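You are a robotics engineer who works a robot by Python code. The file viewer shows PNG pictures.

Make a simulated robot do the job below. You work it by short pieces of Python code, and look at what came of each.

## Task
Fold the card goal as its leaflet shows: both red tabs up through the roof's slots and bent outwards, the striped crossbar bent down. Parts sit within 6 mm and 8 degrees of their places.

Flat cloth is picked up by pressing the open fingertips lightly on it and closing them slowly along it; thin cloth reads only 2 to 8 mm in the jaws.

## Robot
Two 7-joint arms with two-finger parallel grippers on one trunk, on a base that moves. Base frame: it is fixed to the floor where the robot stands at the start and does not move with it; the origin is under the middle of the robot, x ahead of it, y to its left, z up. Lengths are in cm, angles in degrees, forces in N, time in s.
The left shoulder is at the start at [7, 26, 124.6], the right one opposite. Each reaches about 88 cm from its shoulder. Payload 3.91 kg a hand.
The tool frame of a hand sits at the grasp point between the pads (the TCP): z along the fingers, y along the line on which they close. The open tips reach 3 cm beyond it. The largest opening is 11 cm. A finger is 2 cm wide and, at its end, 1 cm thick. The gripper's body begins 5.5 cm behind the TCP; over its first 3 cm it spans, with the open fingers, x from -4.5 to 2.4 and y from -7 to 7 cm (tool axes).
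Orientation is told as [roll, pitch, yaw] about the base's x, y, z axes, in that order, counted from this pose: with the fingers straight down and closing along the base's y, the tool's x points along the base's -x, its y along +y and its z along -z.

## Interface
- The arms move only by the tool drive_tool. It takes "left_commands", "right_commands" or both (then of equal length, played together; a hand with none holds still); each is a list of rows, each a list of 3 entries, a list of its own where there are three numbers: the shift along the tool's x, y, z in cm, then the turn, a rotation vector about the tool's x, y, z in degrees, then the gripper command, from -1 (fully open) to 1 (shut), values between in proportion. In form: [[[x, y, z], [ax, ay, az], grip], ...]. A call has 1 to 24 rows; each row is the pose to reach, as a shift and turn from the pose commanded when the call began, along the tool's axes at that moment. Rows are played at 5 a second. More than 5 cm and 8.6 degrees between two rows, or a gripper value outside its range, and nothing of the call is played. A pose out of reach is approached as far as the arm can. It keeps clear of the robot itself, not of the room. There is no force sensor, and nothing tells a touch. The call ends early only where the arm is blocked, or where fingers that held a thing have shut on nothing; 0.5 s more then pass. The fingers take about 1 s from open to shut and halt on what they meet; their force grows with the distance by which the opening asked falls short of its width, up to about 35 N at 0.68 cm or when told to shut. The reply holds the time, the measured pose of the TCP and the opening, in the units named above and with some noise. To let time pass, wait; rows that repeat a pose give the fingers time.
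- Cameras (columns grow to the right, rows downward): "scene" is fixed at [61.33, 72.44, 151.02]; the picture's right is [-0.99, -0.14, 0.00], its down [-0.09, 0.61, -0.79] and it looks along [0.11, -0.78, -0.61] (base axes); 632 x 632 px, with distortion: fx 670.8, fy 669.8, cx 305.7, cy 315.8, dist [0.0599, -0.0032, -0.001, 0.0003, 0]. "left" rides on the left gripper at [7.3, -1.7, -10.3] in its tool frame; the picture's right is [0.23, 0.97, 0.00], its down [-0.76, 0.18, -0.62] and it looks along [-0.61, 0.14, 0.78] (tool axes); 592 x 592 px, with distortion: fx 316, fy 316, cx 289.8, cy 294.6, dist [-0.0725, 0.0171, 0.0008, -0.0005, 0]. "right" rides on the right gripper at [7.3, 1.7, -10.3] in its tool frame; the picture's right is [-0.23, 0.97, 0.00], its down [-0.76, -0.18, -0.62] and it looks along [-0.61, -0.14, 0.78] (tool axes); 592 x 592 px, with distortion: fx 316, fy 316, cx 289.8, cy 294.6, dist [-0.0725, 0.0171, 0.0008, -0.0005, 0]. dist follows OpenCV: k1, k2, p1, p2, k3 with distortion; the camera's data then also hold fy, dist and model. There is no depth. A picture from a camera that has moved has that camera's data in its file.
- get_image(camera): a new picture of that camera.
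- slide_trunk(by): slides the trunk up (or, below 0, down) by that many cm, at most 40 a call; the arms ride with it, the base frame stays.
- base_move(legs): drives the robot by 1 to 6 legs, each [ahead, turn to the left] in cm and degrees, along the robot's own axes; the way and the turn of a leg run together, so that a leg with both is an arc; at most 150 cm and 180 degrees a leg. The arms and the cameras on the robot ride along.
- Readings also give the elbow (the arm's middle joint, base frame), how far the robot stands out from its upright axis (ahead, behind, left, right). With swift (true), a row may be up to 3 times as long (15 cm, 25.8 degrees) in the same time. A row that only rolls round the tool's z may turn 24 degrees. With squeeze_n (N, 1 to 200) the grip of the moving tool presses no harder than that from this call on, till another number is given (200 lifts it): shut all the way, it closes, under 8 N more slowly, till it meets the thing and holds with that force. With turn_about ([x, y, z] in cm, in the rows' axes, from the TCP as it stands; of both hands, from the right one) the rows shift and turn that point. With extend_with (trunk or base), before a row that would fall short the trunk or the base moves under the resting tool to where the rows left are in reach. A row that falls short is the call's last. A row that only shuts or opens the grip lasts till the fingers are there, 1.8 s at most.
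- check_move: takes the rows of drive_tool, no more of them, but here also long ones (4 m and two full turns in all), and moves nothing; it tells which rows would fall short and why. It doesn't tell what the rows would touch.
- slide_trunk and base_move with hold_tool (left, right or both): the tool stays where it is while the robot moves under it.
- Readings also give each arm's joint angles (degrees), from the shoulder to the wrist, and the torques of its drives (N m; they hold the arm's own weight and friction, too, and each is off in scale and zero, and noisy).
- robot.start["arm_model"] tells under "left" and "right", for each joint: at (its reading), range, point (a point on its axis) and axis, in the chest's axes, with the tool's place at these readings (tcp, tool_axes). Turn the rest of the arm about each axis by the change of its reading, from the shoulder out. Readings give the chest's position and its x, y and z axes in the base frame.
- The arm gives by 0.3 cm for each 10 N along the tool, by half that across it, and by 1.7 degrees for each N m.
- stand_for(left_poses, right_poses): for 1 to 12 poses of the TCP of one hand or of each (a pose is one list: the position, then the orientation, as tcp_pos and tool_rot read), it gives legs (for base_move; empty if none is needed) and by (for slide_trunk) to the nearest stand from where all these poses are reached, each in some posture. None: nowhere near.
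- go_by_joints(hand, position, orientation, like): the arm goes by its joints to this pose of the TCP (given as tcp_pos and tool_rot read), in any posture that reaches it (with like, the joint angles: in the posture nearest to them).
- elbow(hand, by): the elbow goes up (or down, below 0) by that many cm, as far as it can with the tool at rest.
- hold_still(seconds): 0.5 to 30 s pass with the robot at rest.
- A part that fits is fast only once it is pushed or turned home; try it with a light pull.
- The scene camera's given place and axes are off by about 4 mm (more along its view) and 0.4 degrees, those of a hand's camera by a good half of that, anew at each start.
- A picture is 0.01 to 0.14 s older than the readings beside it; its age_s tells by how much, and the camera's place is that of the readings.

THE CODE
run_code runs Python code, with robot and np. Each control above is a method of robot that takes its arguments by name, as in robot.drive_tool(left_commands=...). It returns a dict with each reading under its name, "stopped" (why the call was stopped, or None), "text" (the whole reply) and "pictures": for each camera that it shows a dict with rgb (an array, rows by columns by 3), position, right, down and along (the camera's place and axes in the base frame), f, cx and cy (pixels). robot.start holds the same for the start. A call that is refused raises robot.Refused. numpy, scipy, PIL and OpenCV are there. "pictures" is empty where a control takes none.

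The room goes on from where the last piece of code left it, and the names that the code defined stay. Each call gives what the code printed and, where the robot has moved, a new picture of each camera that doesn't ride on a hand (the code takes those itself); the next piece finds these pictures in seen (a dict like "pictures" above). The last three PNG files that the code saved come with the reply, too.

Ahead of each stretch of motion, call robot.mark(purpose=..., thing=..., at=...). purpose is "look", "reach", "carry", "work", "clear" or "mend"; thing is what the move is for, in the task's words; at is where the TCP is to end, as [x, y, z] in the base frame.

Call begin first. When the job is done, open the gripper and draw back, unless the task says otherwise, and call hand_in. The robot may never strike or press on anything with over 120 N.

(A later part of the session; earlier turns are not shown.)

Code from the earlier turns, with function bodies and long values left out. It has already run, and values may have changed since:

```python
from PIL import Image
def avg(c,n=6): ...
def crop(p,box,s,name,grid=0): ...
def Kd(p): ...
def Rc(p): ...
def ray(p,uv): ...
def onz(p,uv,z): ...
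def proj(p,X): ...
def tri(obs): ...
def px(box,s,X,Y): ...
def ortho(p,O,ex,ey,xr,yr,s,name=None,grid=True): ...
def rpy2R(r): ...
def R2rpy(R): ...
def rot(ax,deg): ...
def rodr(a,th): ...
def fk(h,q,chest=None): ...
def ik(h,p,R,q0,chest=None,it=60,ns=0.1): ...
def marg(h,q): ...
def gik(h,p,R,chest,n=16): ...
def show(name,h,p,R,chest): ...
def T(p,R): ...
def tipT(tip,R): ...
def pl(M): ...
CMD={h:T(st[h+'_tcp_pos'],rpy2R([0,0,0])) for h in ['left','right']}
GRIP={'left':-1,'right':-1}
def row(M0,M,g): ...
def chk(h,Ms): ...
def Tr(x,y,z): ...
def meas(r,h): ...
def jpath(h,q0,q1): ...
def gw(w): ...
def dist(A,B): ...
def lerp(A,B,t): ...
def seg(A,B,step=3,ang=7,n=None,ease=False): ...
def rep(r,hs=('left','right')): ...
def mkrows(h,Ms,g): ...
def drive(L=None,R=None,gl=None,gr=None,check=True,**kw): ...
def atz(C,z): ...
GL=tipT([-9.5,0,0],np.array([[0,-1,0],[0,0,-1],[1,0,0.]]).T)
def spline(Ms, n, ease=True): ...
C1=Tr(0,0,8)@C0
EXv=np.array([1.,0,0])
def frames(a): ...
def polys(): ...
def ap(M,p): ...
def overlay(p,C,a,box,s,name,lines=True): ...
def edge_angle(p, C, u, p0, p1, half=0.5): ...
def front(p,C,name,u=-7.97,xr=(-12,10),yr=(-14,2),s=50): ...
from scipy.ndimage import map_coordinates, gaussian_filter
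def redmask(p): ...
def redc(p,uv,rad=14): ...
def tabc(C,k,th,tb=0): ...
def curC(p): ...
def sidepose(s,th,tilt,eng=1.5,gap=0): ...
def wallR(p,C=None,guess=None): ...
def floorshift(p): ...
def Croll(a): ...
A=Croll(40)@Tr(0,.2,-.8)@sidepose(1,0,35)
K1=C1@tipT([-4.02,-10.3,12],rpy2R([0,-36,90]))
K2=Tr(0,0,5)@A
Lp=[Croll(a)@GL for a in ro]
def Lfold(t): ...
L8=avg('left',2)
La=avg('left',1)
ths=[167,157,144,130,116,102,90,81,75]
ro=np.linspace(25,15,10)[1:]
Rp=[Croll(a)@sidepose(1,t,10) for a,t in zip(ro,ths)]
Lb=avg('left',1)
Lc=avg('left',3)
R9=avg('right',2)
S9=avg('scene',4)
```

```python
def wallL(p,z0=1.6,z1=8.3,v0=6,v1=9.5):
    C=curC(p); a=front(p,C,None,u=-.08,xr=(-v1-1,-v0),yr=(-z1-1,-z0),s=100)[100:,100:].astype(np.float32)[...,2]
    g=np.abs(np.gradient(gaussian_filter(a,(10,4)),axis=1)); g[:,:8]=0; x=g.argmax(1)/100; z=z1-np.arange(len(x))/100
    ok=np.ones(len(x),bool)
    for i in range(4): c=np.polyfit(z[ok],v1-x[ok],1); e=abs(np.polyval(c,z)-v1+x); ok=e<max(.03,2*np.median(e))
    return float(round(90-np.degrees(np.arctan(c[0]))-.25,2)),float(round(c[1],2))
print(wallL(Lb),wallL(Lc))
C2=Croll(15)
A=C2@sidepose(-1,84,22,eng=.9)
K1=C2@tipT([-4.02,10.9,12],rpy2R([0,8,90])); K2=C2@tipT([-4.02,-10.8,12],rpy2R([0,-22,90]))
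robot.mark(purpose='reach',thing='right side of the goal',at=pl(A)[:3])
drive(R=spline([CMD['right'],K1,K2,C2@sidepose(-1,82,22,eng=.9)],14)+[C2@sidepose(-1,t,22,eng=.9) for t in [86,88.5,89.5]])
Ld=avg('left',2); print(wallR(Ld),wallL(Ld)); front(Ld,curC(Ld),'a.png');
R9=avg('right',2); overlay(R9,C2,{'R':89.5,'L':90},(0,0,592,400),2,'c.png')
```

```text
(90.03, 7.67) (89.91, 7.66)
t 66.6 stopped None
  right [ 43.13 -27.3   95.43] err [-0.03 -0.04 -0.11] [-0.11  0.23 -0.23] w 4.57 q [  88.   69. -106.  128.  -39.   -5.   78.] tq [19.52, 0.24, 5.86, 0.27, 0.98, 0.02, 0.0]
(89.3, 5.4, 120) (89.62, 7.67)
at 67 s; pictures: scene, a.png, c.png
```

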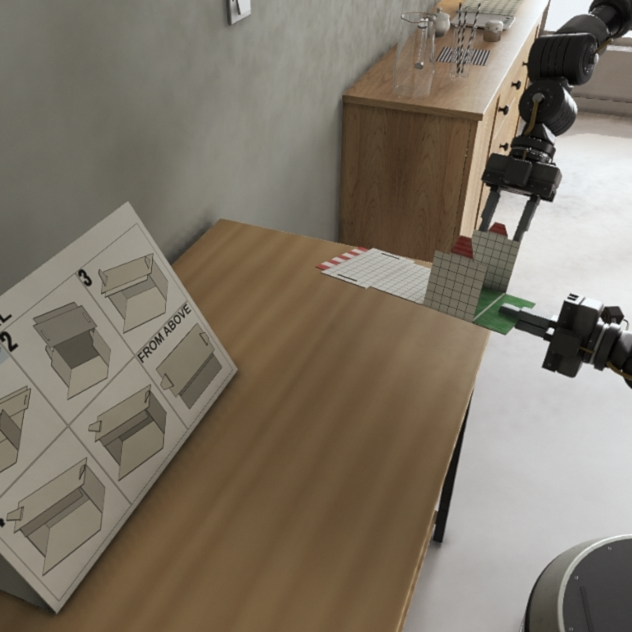

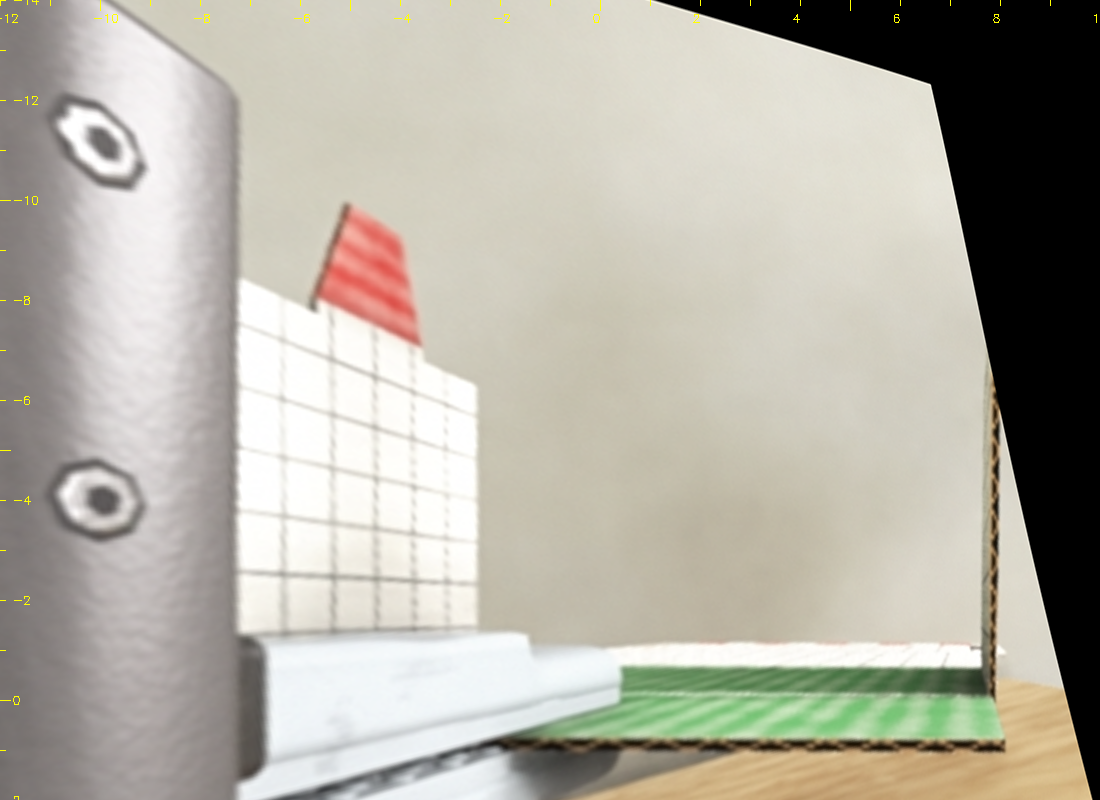

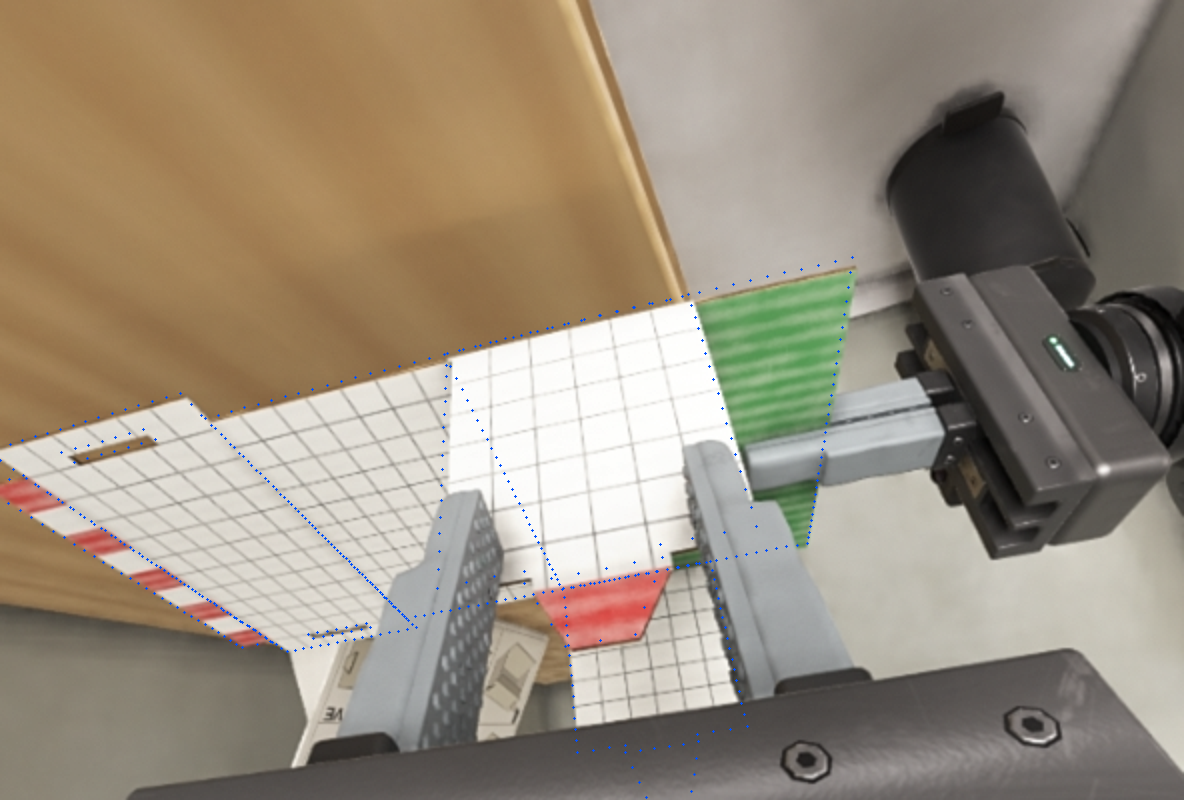

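```python
robot.mark(purpose='work',thing='right side of the goal',at=pl(C2@sidepose(-1,90.3,22,eng=.9))[:3])
drive(R=[C2@sidepose(-1,90.3,22,eng=.9)])
Ld=avg('left',2); print(wallR(Ld),wallL(Ld))
```

```text
t 67.3 stopped None
  right [ 43.22 -27.08  95.61] err [0.01 0.08 0.04] [-0.02  0.19 -0.13] w 4.57 q [  88.   69. -106.  128.  -39.   -5.   78.] tq [19.94, -0.32, 5.84, 0.79, 0.83, -0.05, 0.01]
(90.15, 5.9, 120) (89.72, 7.67)
at 67 s; pictures: scene
```

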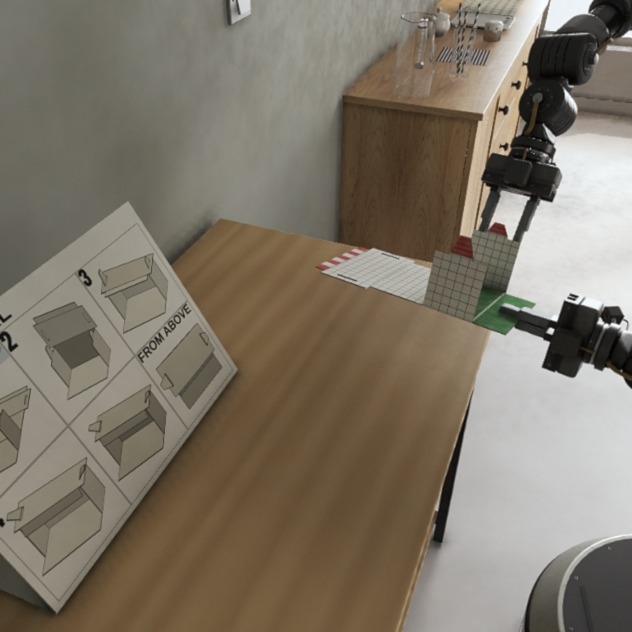

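```python
def fingerpts(w=0):
    P=[]
    for z in np.arange(3,-5.6,-.1):
        t=1.0 if z>.25 else 1.65
        for x in (-1,-.5,0,.5,1):
            for s in (-1,1): P+= [(x,s*(w/2+t),z),(x,s*w/2,z)]
    return np.array(P)
FP=fingerpts()
def roofpose(b,f,r,v,rp):
    # the tip's middle at lateral v; touching the roof's outer face with the contact at r from its hinge
    R=rpy2R(rp); F=frames({'B':b,'roof':f})['roof']; Q=(FP-[0,0,3])@R.T; Q=Q[abs(Q[:,1]+v)<=9.25]
    h=Q@F[:3,2]; wgt=np.exp((h-h.max())/.15); rc=(Q@F[:3,0]*wgt).sum()/wgt.sum()
    return tipT(ap(F,[r-rc,v,-.08-h.max()]),R)
C3=Tr(0,0,7)@Croll(20)
bs=np.r_[0,3,np.linspace(8,60,10)]
def bk(b): return roofpose(b,.3*b,2.2,-6.6,[0,-55,90])
A=C3@Tr(0,0,-.9)@bk(0)
for b in [0,30,60,75,85,90]: print(b,ap(bk(b),[0,0,3]),ap(C3@bk(b),[[0,0,3],[7.3,1.7,-10.3],[10,1.7,-12]])[:,2])
K1=C2@sidepose(-1,70,22,eng=.9)
K2=C3@tipT([6,-15.5,0],rpy2R([0,-42,90])); K3=C3@Tr(0,-4,-.9)@bk(0)
n=20; Rp=spline([CMD['right'],K1,K2,K3,A],n)
tt=np.clip((np.arange(1,n+1)-2)/12,0,1); Cs=[lerp(C2,C3,3*t*t-2*t**3) for t in tt]
for C,M in zip(Cs,Rp): print(ap(np.linalg.inv(C)@M,[0,0,3]),end='; ')
tst=[K1,K2,K3,A,C3@bk(45),C3@bk(90),C3@roofpose(90,55,2.6,-5.5,[0,-30,90]),C3@roofpose(90,90,3,-5,[0,-25,90])]
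print(robot.check_move(left_commands=[row(CMD['left'],C3@GL,1) for M in tst],right_commands=[row(CMD['right'],M,1) for M in tst])['text'])
```

```text
0 [11.22 -6.6  -3.14] [89.92 86.31 84.14]
30 [11.3  -6.6   2.84] [95.53 91.92 89.76]
60 [ 6.79 -6.6   7.35] [99.77 96.16 93.99]
75 [ 3.84 -6.6   9.25] [101.55  97.95  95.78]
85 [ 1.38 -6.6  11.11] [103.31  99.7   97.53]
90 [ 0.28 -6.6  11.42] [103.6   99.99  97.82]
[-4.02 -9.74  7.51]; [ -4.02 -10.65   7.34]; [ -3.6  -11.35   7.03]; [ -2.98 -12.05   6.51]; [ -1.78 -12.37   5.82]; [ -0.49 -12.75   5.01]; [  0.86 -13.19   4.13]; [  2.27 -13.68   3.22]; [  3.72 -14.2    2.32]; [  5.17 -14.71   1.47]; [  6.42 -14.59   0.42]; [  7.48 -13.91  -0.76]; [  8.49 -13.1   -1.83]; [  9.45 -12.25  -2.68]; [ 10.37 -11.39  -3.38]; [ 10.9  -10.39  -3.79]; [11.22 -9.37 -4.04]; [11.22 -8.28 -4.04]; [11.22 -7.35 -4.04]; [11.22 -6.6  -4.04]; every row is in reach
at 67 s; pictures: scene
```

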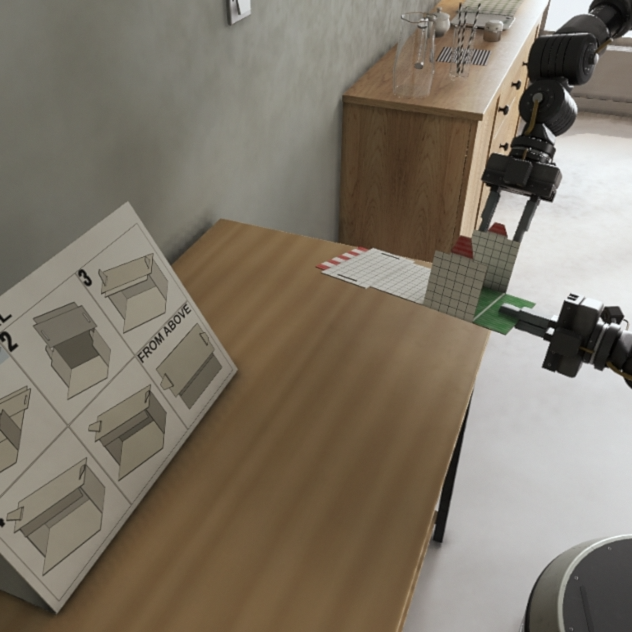

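```python
robot.mark(purpose='reach',thing='back of the goal',at=pl(A)[:3])
drive(L=[C@GL for C in Cs],R=Rp,gr=[gw(4.6)]*3+[1]*17)
Ld=avg('left',2); print(wallR(Ld),wallL(Ld))
bs=np.r_[0,3,np.linspace(7,52,10),56,58]
robot.mark(purpose='work',thing='back of the goal',at=pl(C3@bk(58))[:3])
r=drive(R=[C3@bk(b) for b in bs]); print(r['left_joint torques'])
def look(C,a,sbox=(340,130,580,350)):
    global Ld,Rd,Sd
    Ld=avg('left',2); overlay(Ld,curC(Ld),a,(0,0,400,340),3,'a.png')
    try: print(wallR(Ld),wallL(Ld),floorshift(Ld))
    except Exception as e: print(e)
    Rd=avg('right',2); overlay(Rd,C,a,(0,0,592,400),2,'c.png')
    Sd=avg('scene',4); overlay(Sd,C,a,sbox,5,'b.png')
look(C3,{'R':90,'L':90,'B':58,'roof':17})
```

```text
t 71.7 stopped None
  left [ 41.04 -12.3   95.06] err [ 0.16 -0.04 -0.06] [ 0.14 -0.17 -0.18] w 0.08 q [ 16.  -2. -88. 105.  67. -22.  60.] tq [11.22, -6.14, 2.0, 5.3, -0.59, 1.04, 0.07]
  right [ 58.98 -29.46  89.65] err [-0.03 -0.07 -0.2 ] [-0.09  0.27  0.12] w 0.01 q [  61.   56. -100.   80.    9.   37.   65.] tq [26.16, 6.63, 6.08, 0.96, 1.11, 0.31, -0.05]
(90.35, 5.9, 120) (89.64, 7.68)
t 74.8 stopped None
  right [ 53.84 -31.12 100.2 ] err [ 0.12 -0.02 -0.12] [-0.12  0.2   0.03] w 0.01 q [  71.   71. -100.  101.    1.   30.   67.] tq [20.26, 4.36, 6.36, 0.92, 1.38, 0.75, -0.07]
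[11.31, -5.71, 1.9, 5.29, -0.5, 0.69, -0.07]
(90.54, 5.9, 119) (89.3, 7.69) [-0.6   0.22]
at 75 s; pictures: scene, a.png, c.png, b.png
```

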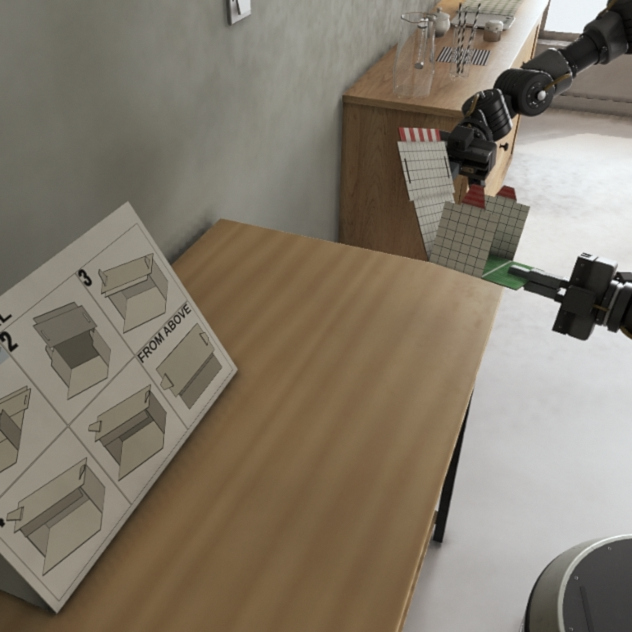

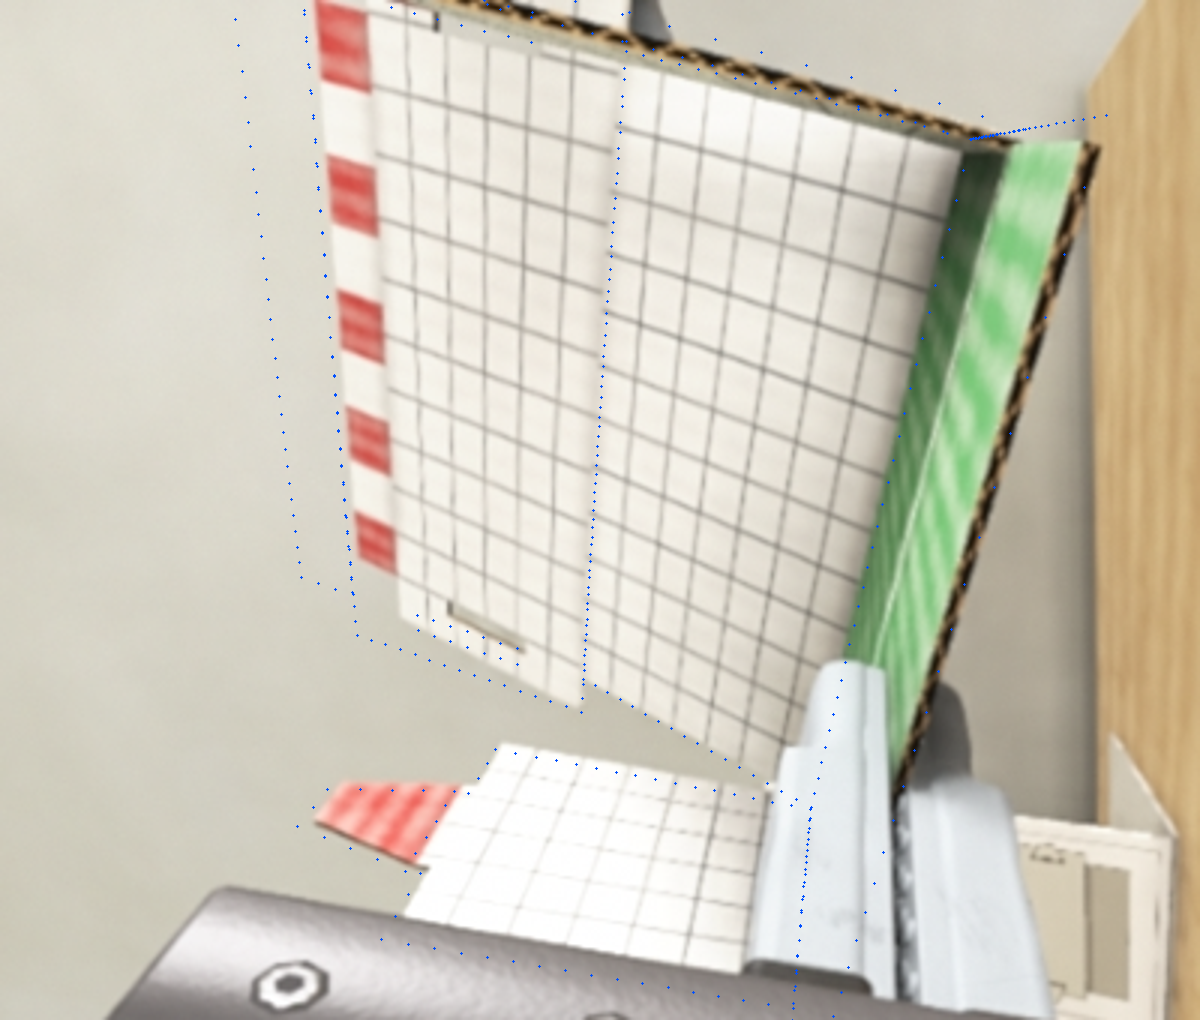

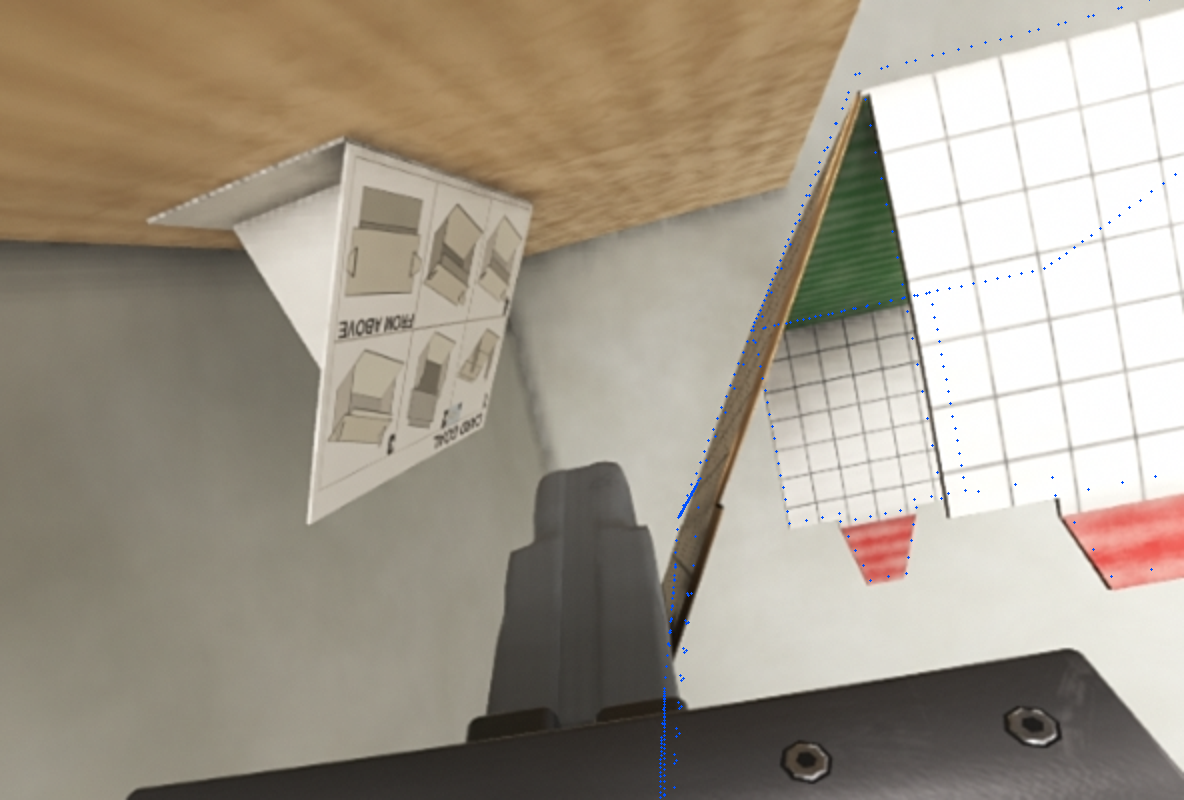

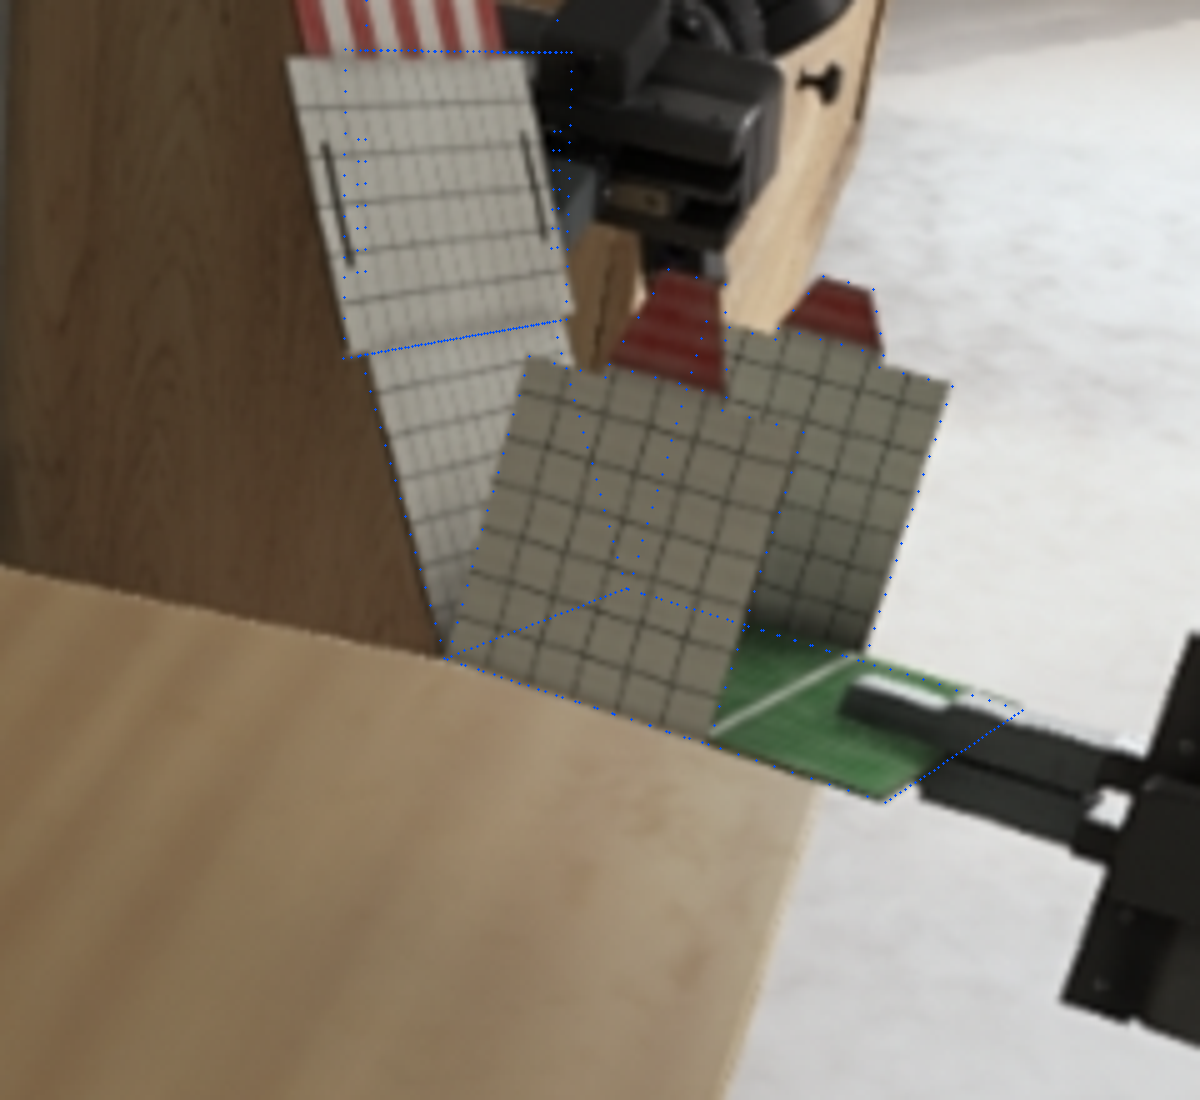

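```python
RP=[58,17.4,2.2,-6.6,55]
def rpath(q0,q1,n):
    ts=np.arange(1,n+1)/n; ts=.5*ts+.5*(3*ts**2-2*ts**3); o=[]
    for t in ts:
        q=np.array(q0)+(np.array(q1)-np.array(q0))*t; o.append(C3@roofpose(q[0],q[1],q[2],q[3],[0,-q[4],90]))
    return o
def rgo(q1,n,thing):
    global RP
    Ms=rpath(RP,q1,n); robot.mark(purpose='work',thing=thing,at=pl(Ms[-1])[:3]); r=drive(R=Ms); RP=q1; print(r['left_joint torques'],r['left_tcp_pos'],r['left_tool_rot'])
rgo([84,8,3.5,-6.6,55],10,'back of the goal')
look(C3,{'R':90,'L':90,'B':84,'roof':8},(370,110,570,310))
```

```text
t 77.0 stopped None
  right [ 49.19 -30.22 103.28] err [ 0.09 -0.08 -0.09] [-0.02  0.18  0.03] w 0.01 q [ 72.  78. -98. 114.  -2.  25.  67.] tq [16.73, 4.82, 6.28, 0.53, 1.4, 0.57, -0.07]
[11.06, -6.5, 2.28, 5.13, -0.23, 0.84, -0.05] [40.84, -12.3, 95.17] [-90.0, -20.0, 64.5]
(90.38, 5.9, 120) (76.55, 5.74) [-0.21 -0.04]
at 77 s; pictures: scene, a.png, c.png, b.png
```

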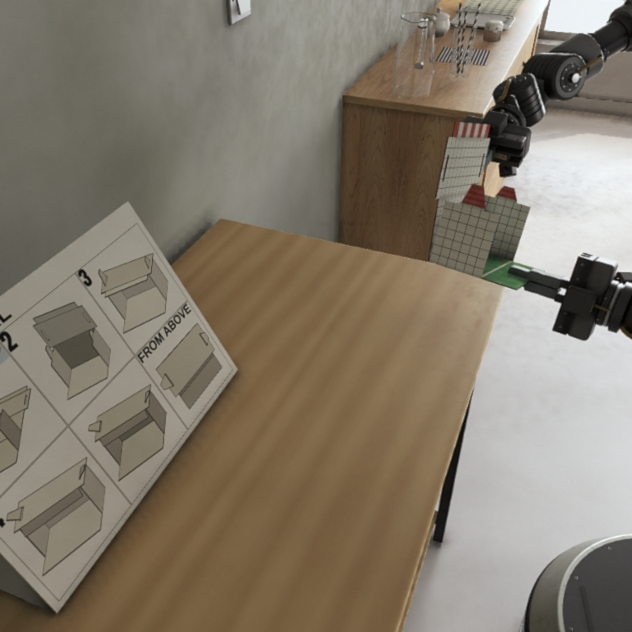

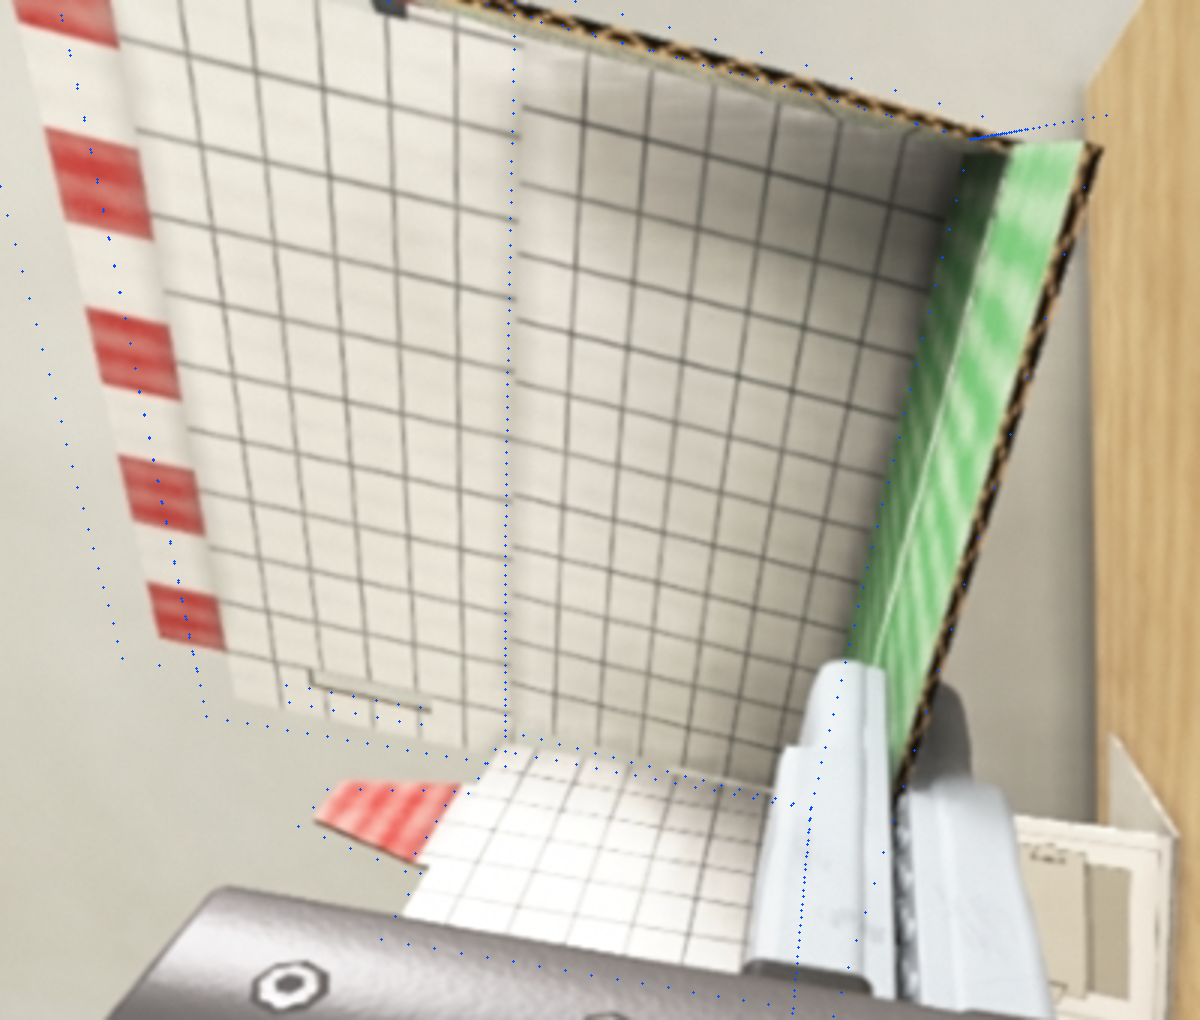

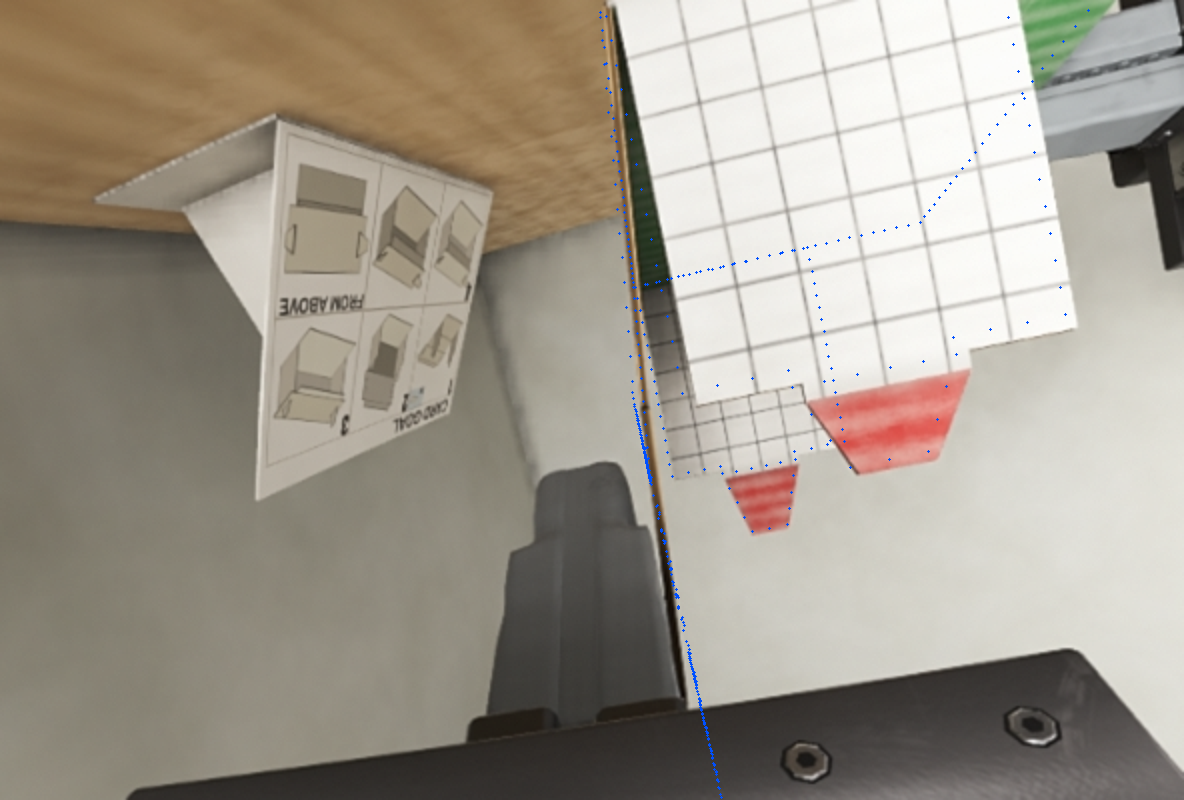

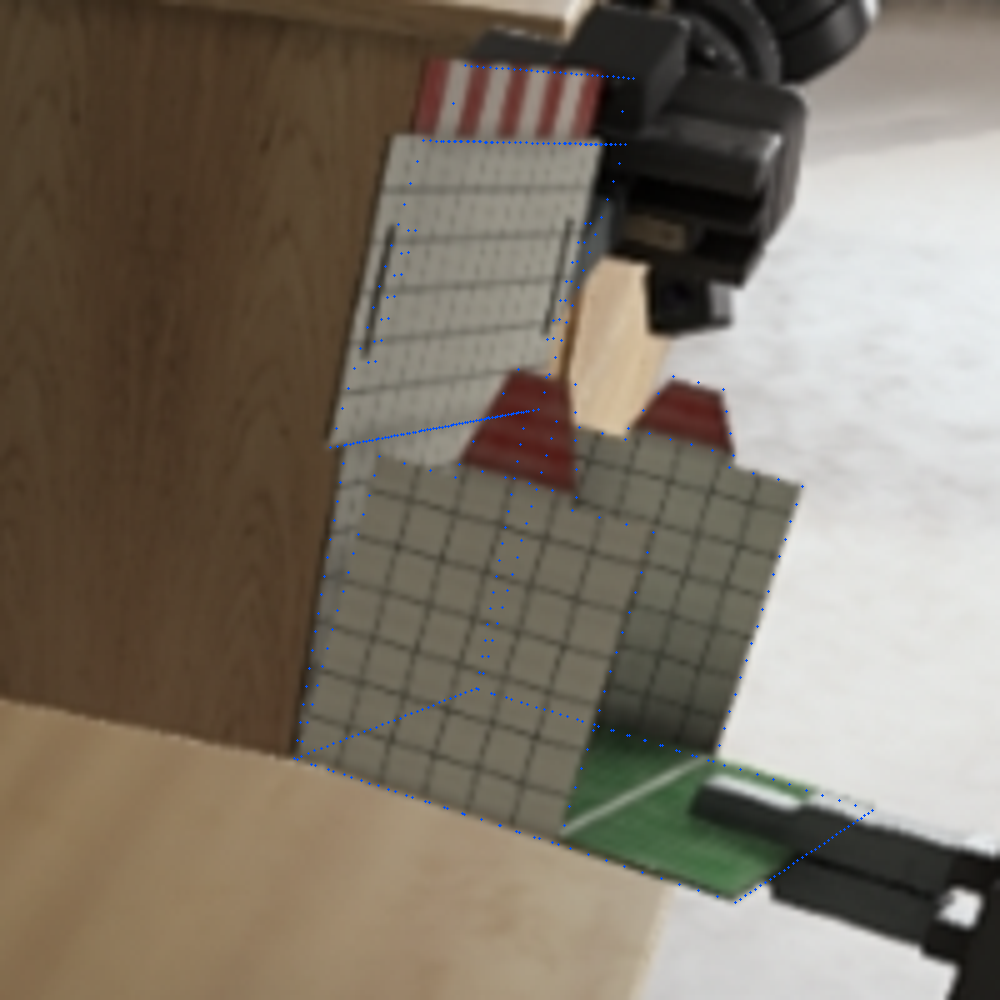

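```python
def tabLpx(p): return redc(p,(130,271),30)
print(tabLpx(Ld))
rgo([88,20,6.6,-6.6,55],10,'roof of the goal')
look(C3,{'R':90,'L':90,'B':90,'roof':16},(390,110,590,310)); print(tabLpx(Ld))
```

```text
[130.2  271.12]
t 79.4 stopped None
  right [ 45.85 -30.36 107.95] err [0.06 0.01 0.12] [-0.14  0.18 -0.06] w 0.01 q [ 75.  84. -95. 122.  -6.  24.  70.] tq [15.09, 3.24, 6.28, 1.18, 1.34, 0.88, 0.0]
[11.65, -5.43, 2.17, 4.83, -0.22, 0.7, 0.03] [40.8, -12.29, 95.2] [-90.3, -20.0, 64.4]
(90.45, 5.9, 109) (86.1, 6.54) [-0.42  0.01]
[129.37 271.13]
at 79 s; pictures: scene, a.png, c.png, b.png
```

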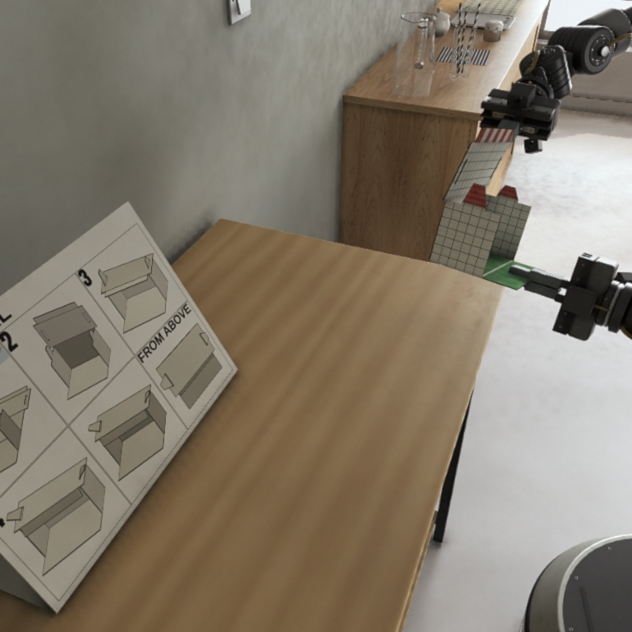

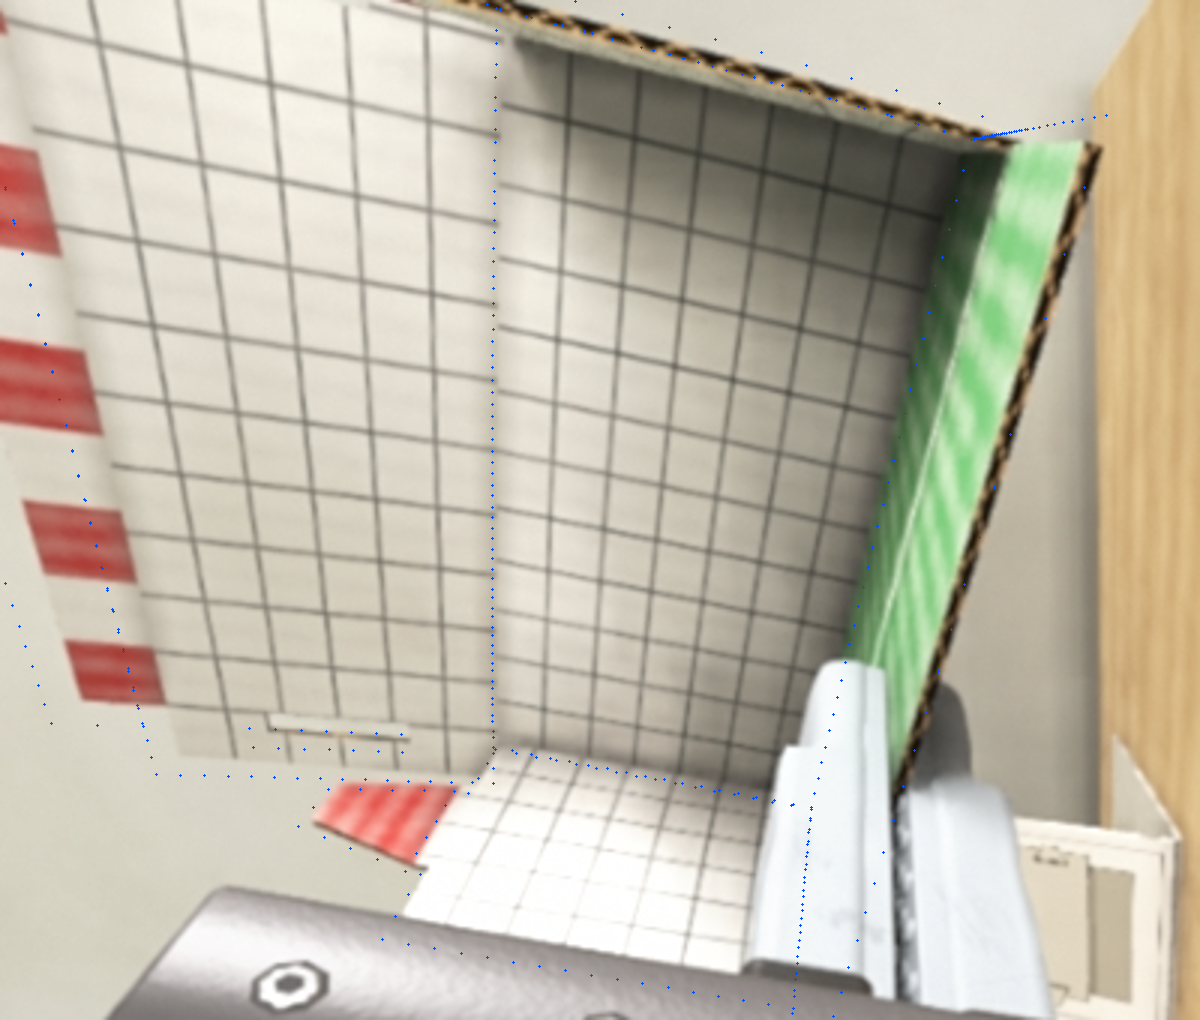

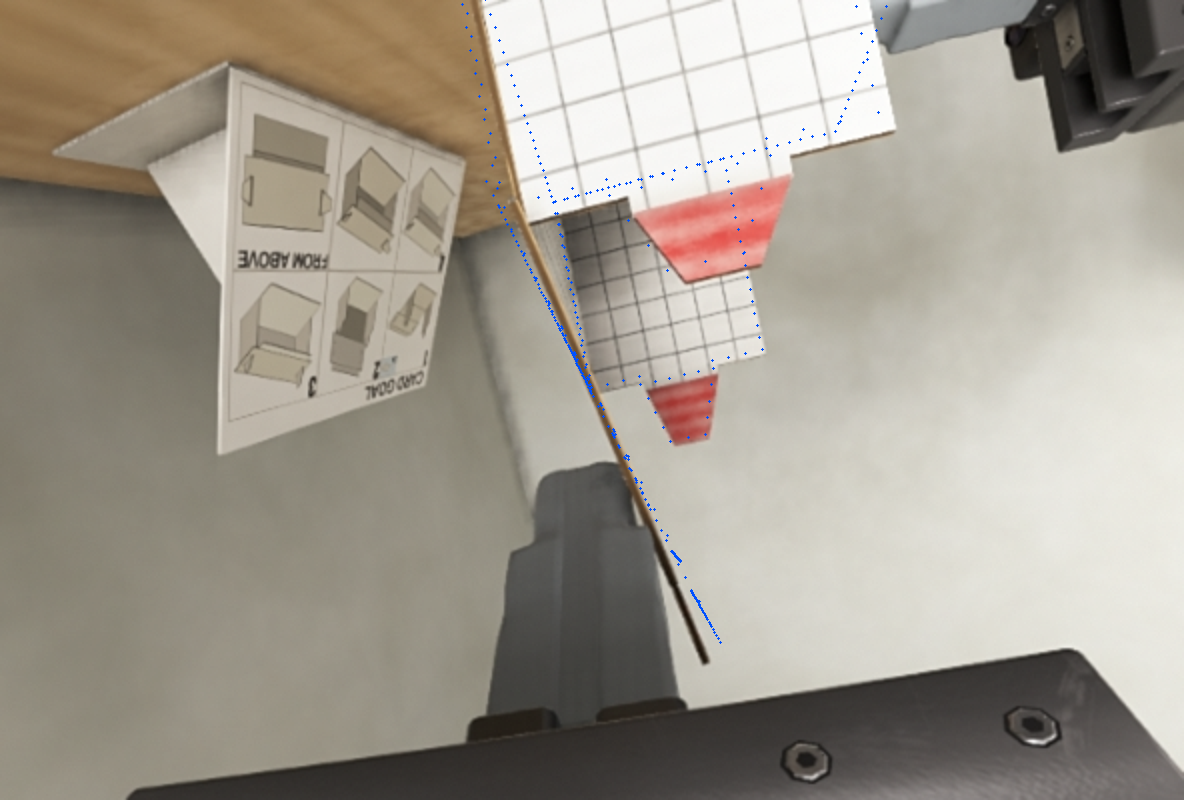

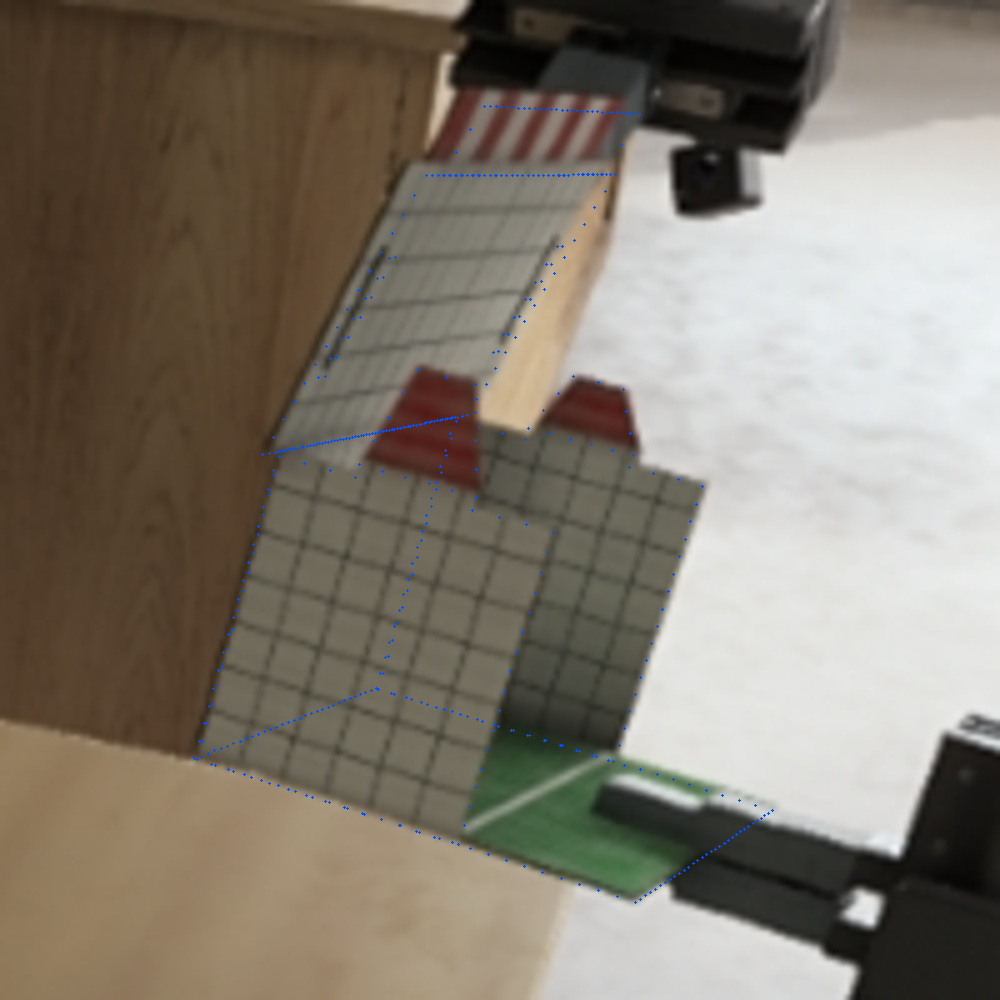

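```python
rgo([90,45,5.8,-5.8,42],9,'roof of the goal')
look(C3,{'R':90,'L':90,'B':90,'roof':43},(410,130,570,300)); print(tabLpx(Ld))
crop(Ld,(50,220,200,320),8,'a.png')
```

```text
t 81.5 stopped None
  right [ 44.09 -27.86 107.48] err [0.03 0.06 0.04] [-0.14 -0.3  -0.37] w 0.01 q [ 81.  83. -91. 130. -24.  12.  75.] tq [13.01, 0.85, 5.69, 0.68, 1.44, 0.69, -0.03]
[10.64, -7.56, 1.89, 5.24, -1.15, 0.81, -0.16] [40.89, -12.21, 94.97] [-90.1, -19.8, 64.7]
(90.63, 6.4, 100) (89.08, 6.3) [-0.53  0.13]
[129.64 271.26]
at 82 s; pictures: scene, c.png, b.png, a.png
```

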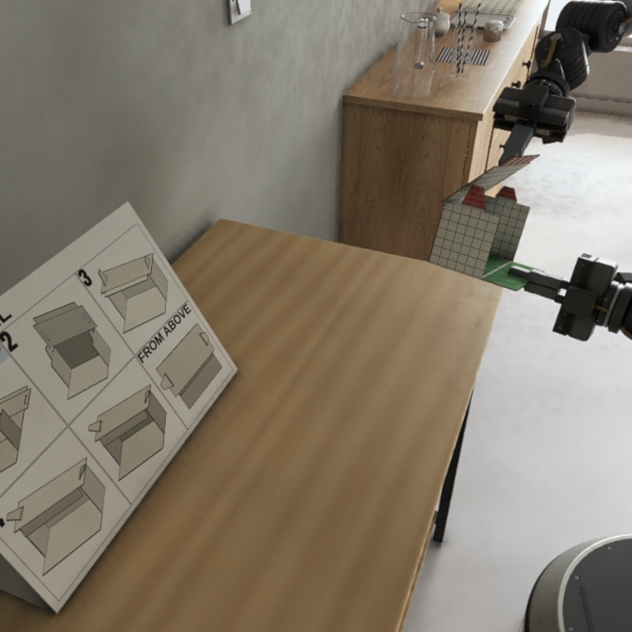

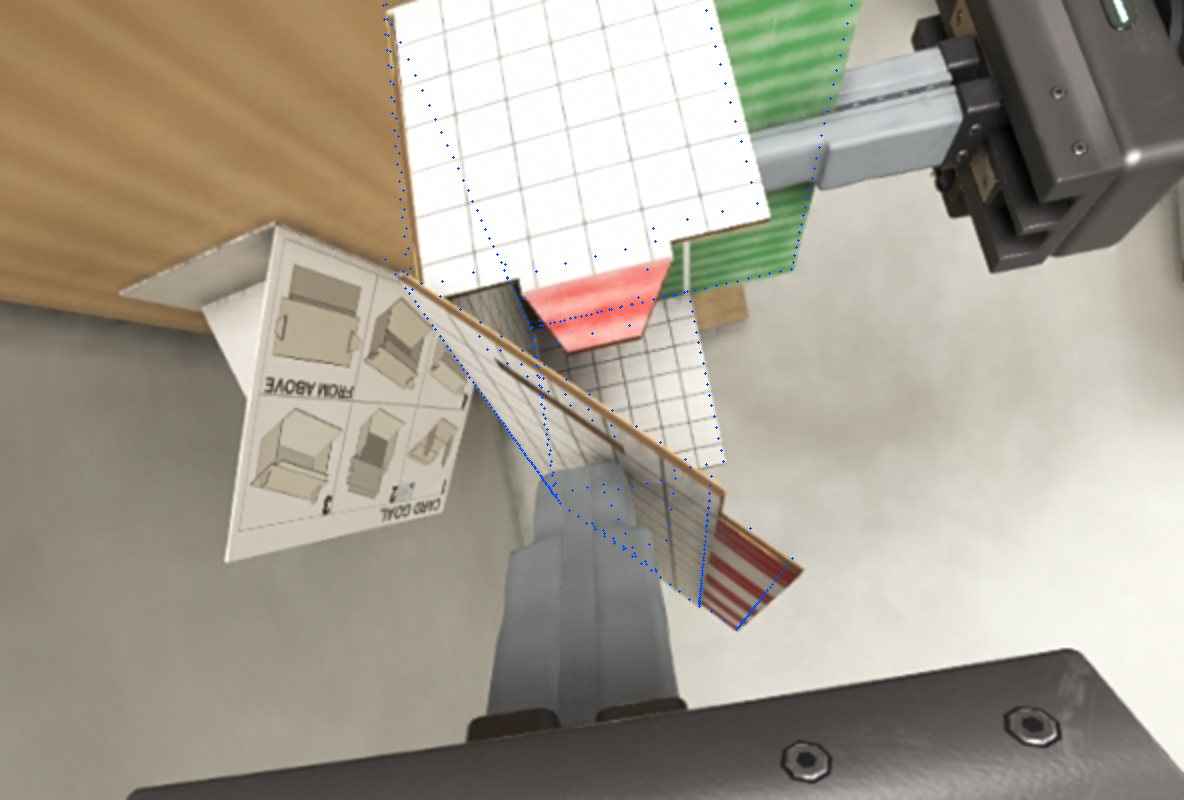

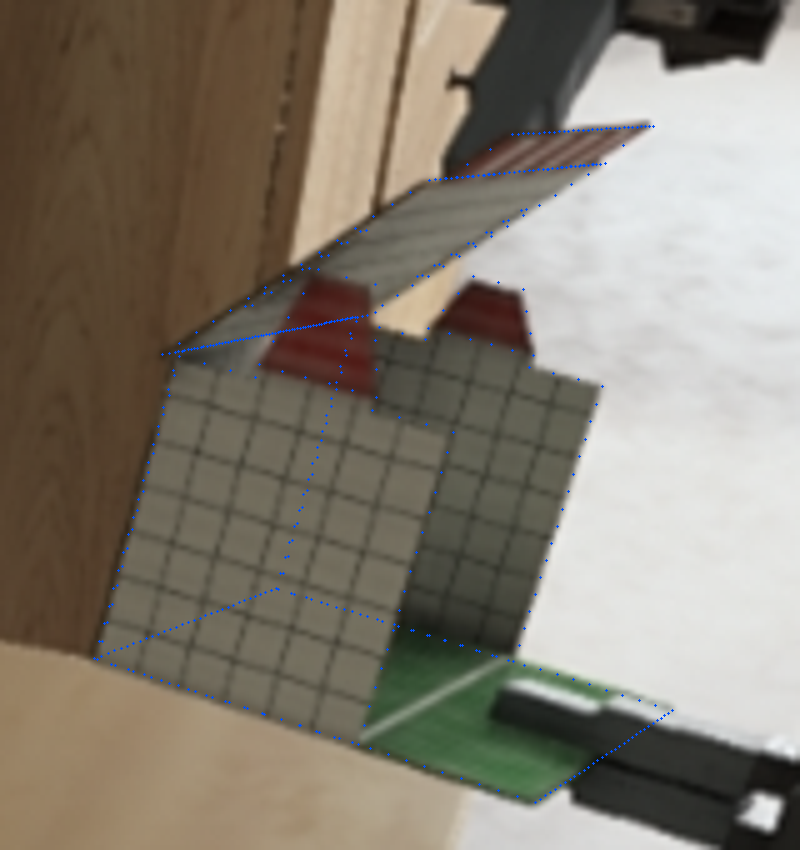

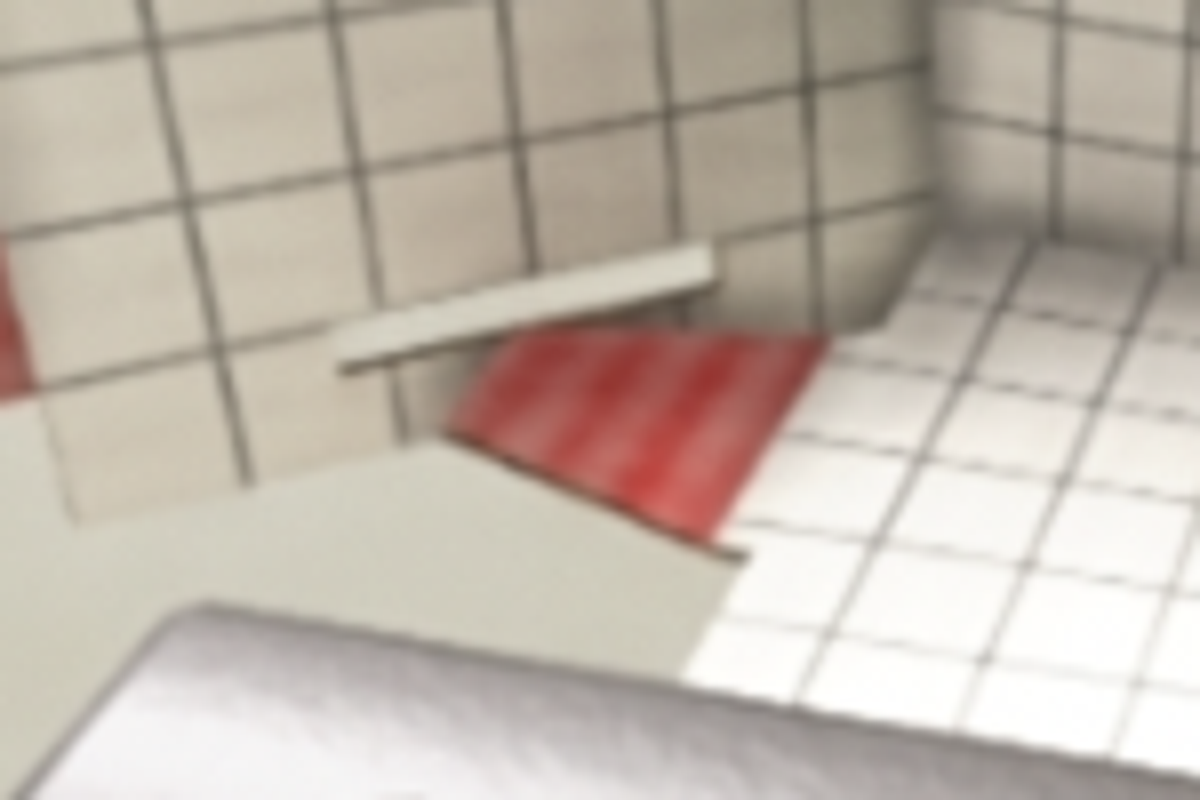

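```python
rgo([90,54,5.7,-5.7,40],4,'roof of the goal')
look(C3,{'R':90,'L':90,'B':90,'roof':52},(410,130,570,300)); print(tabLpx(Ld))
crop(Ld,(50,220,200,320),8,'a.png')
```

```text
t 82.7 stopped None
  right [ 43.84 -27.52 107.17] err [ 0.12 -0.19  0.26] [ 0.05 -0.36 -0.27] w 0.01 q [ 82.  82. -90. 131. -26.  10.  76.] tq [11.49, -0.48, 4.47, 2.31, 1.0, 1.48, -0.01]
[14.31, -9.0, 1.55, 5.98, -2.57, 1.43, -0.02] [40.81, -11.96, 94.81] [-90.0, -19.8, 64.6]
(90.58, 5.9, 104) (89.09, 6.3) [-0.54  0.02]
[129.2  271.17]
at 83 s; pictures: scene, c.png, b.png, a.png
```

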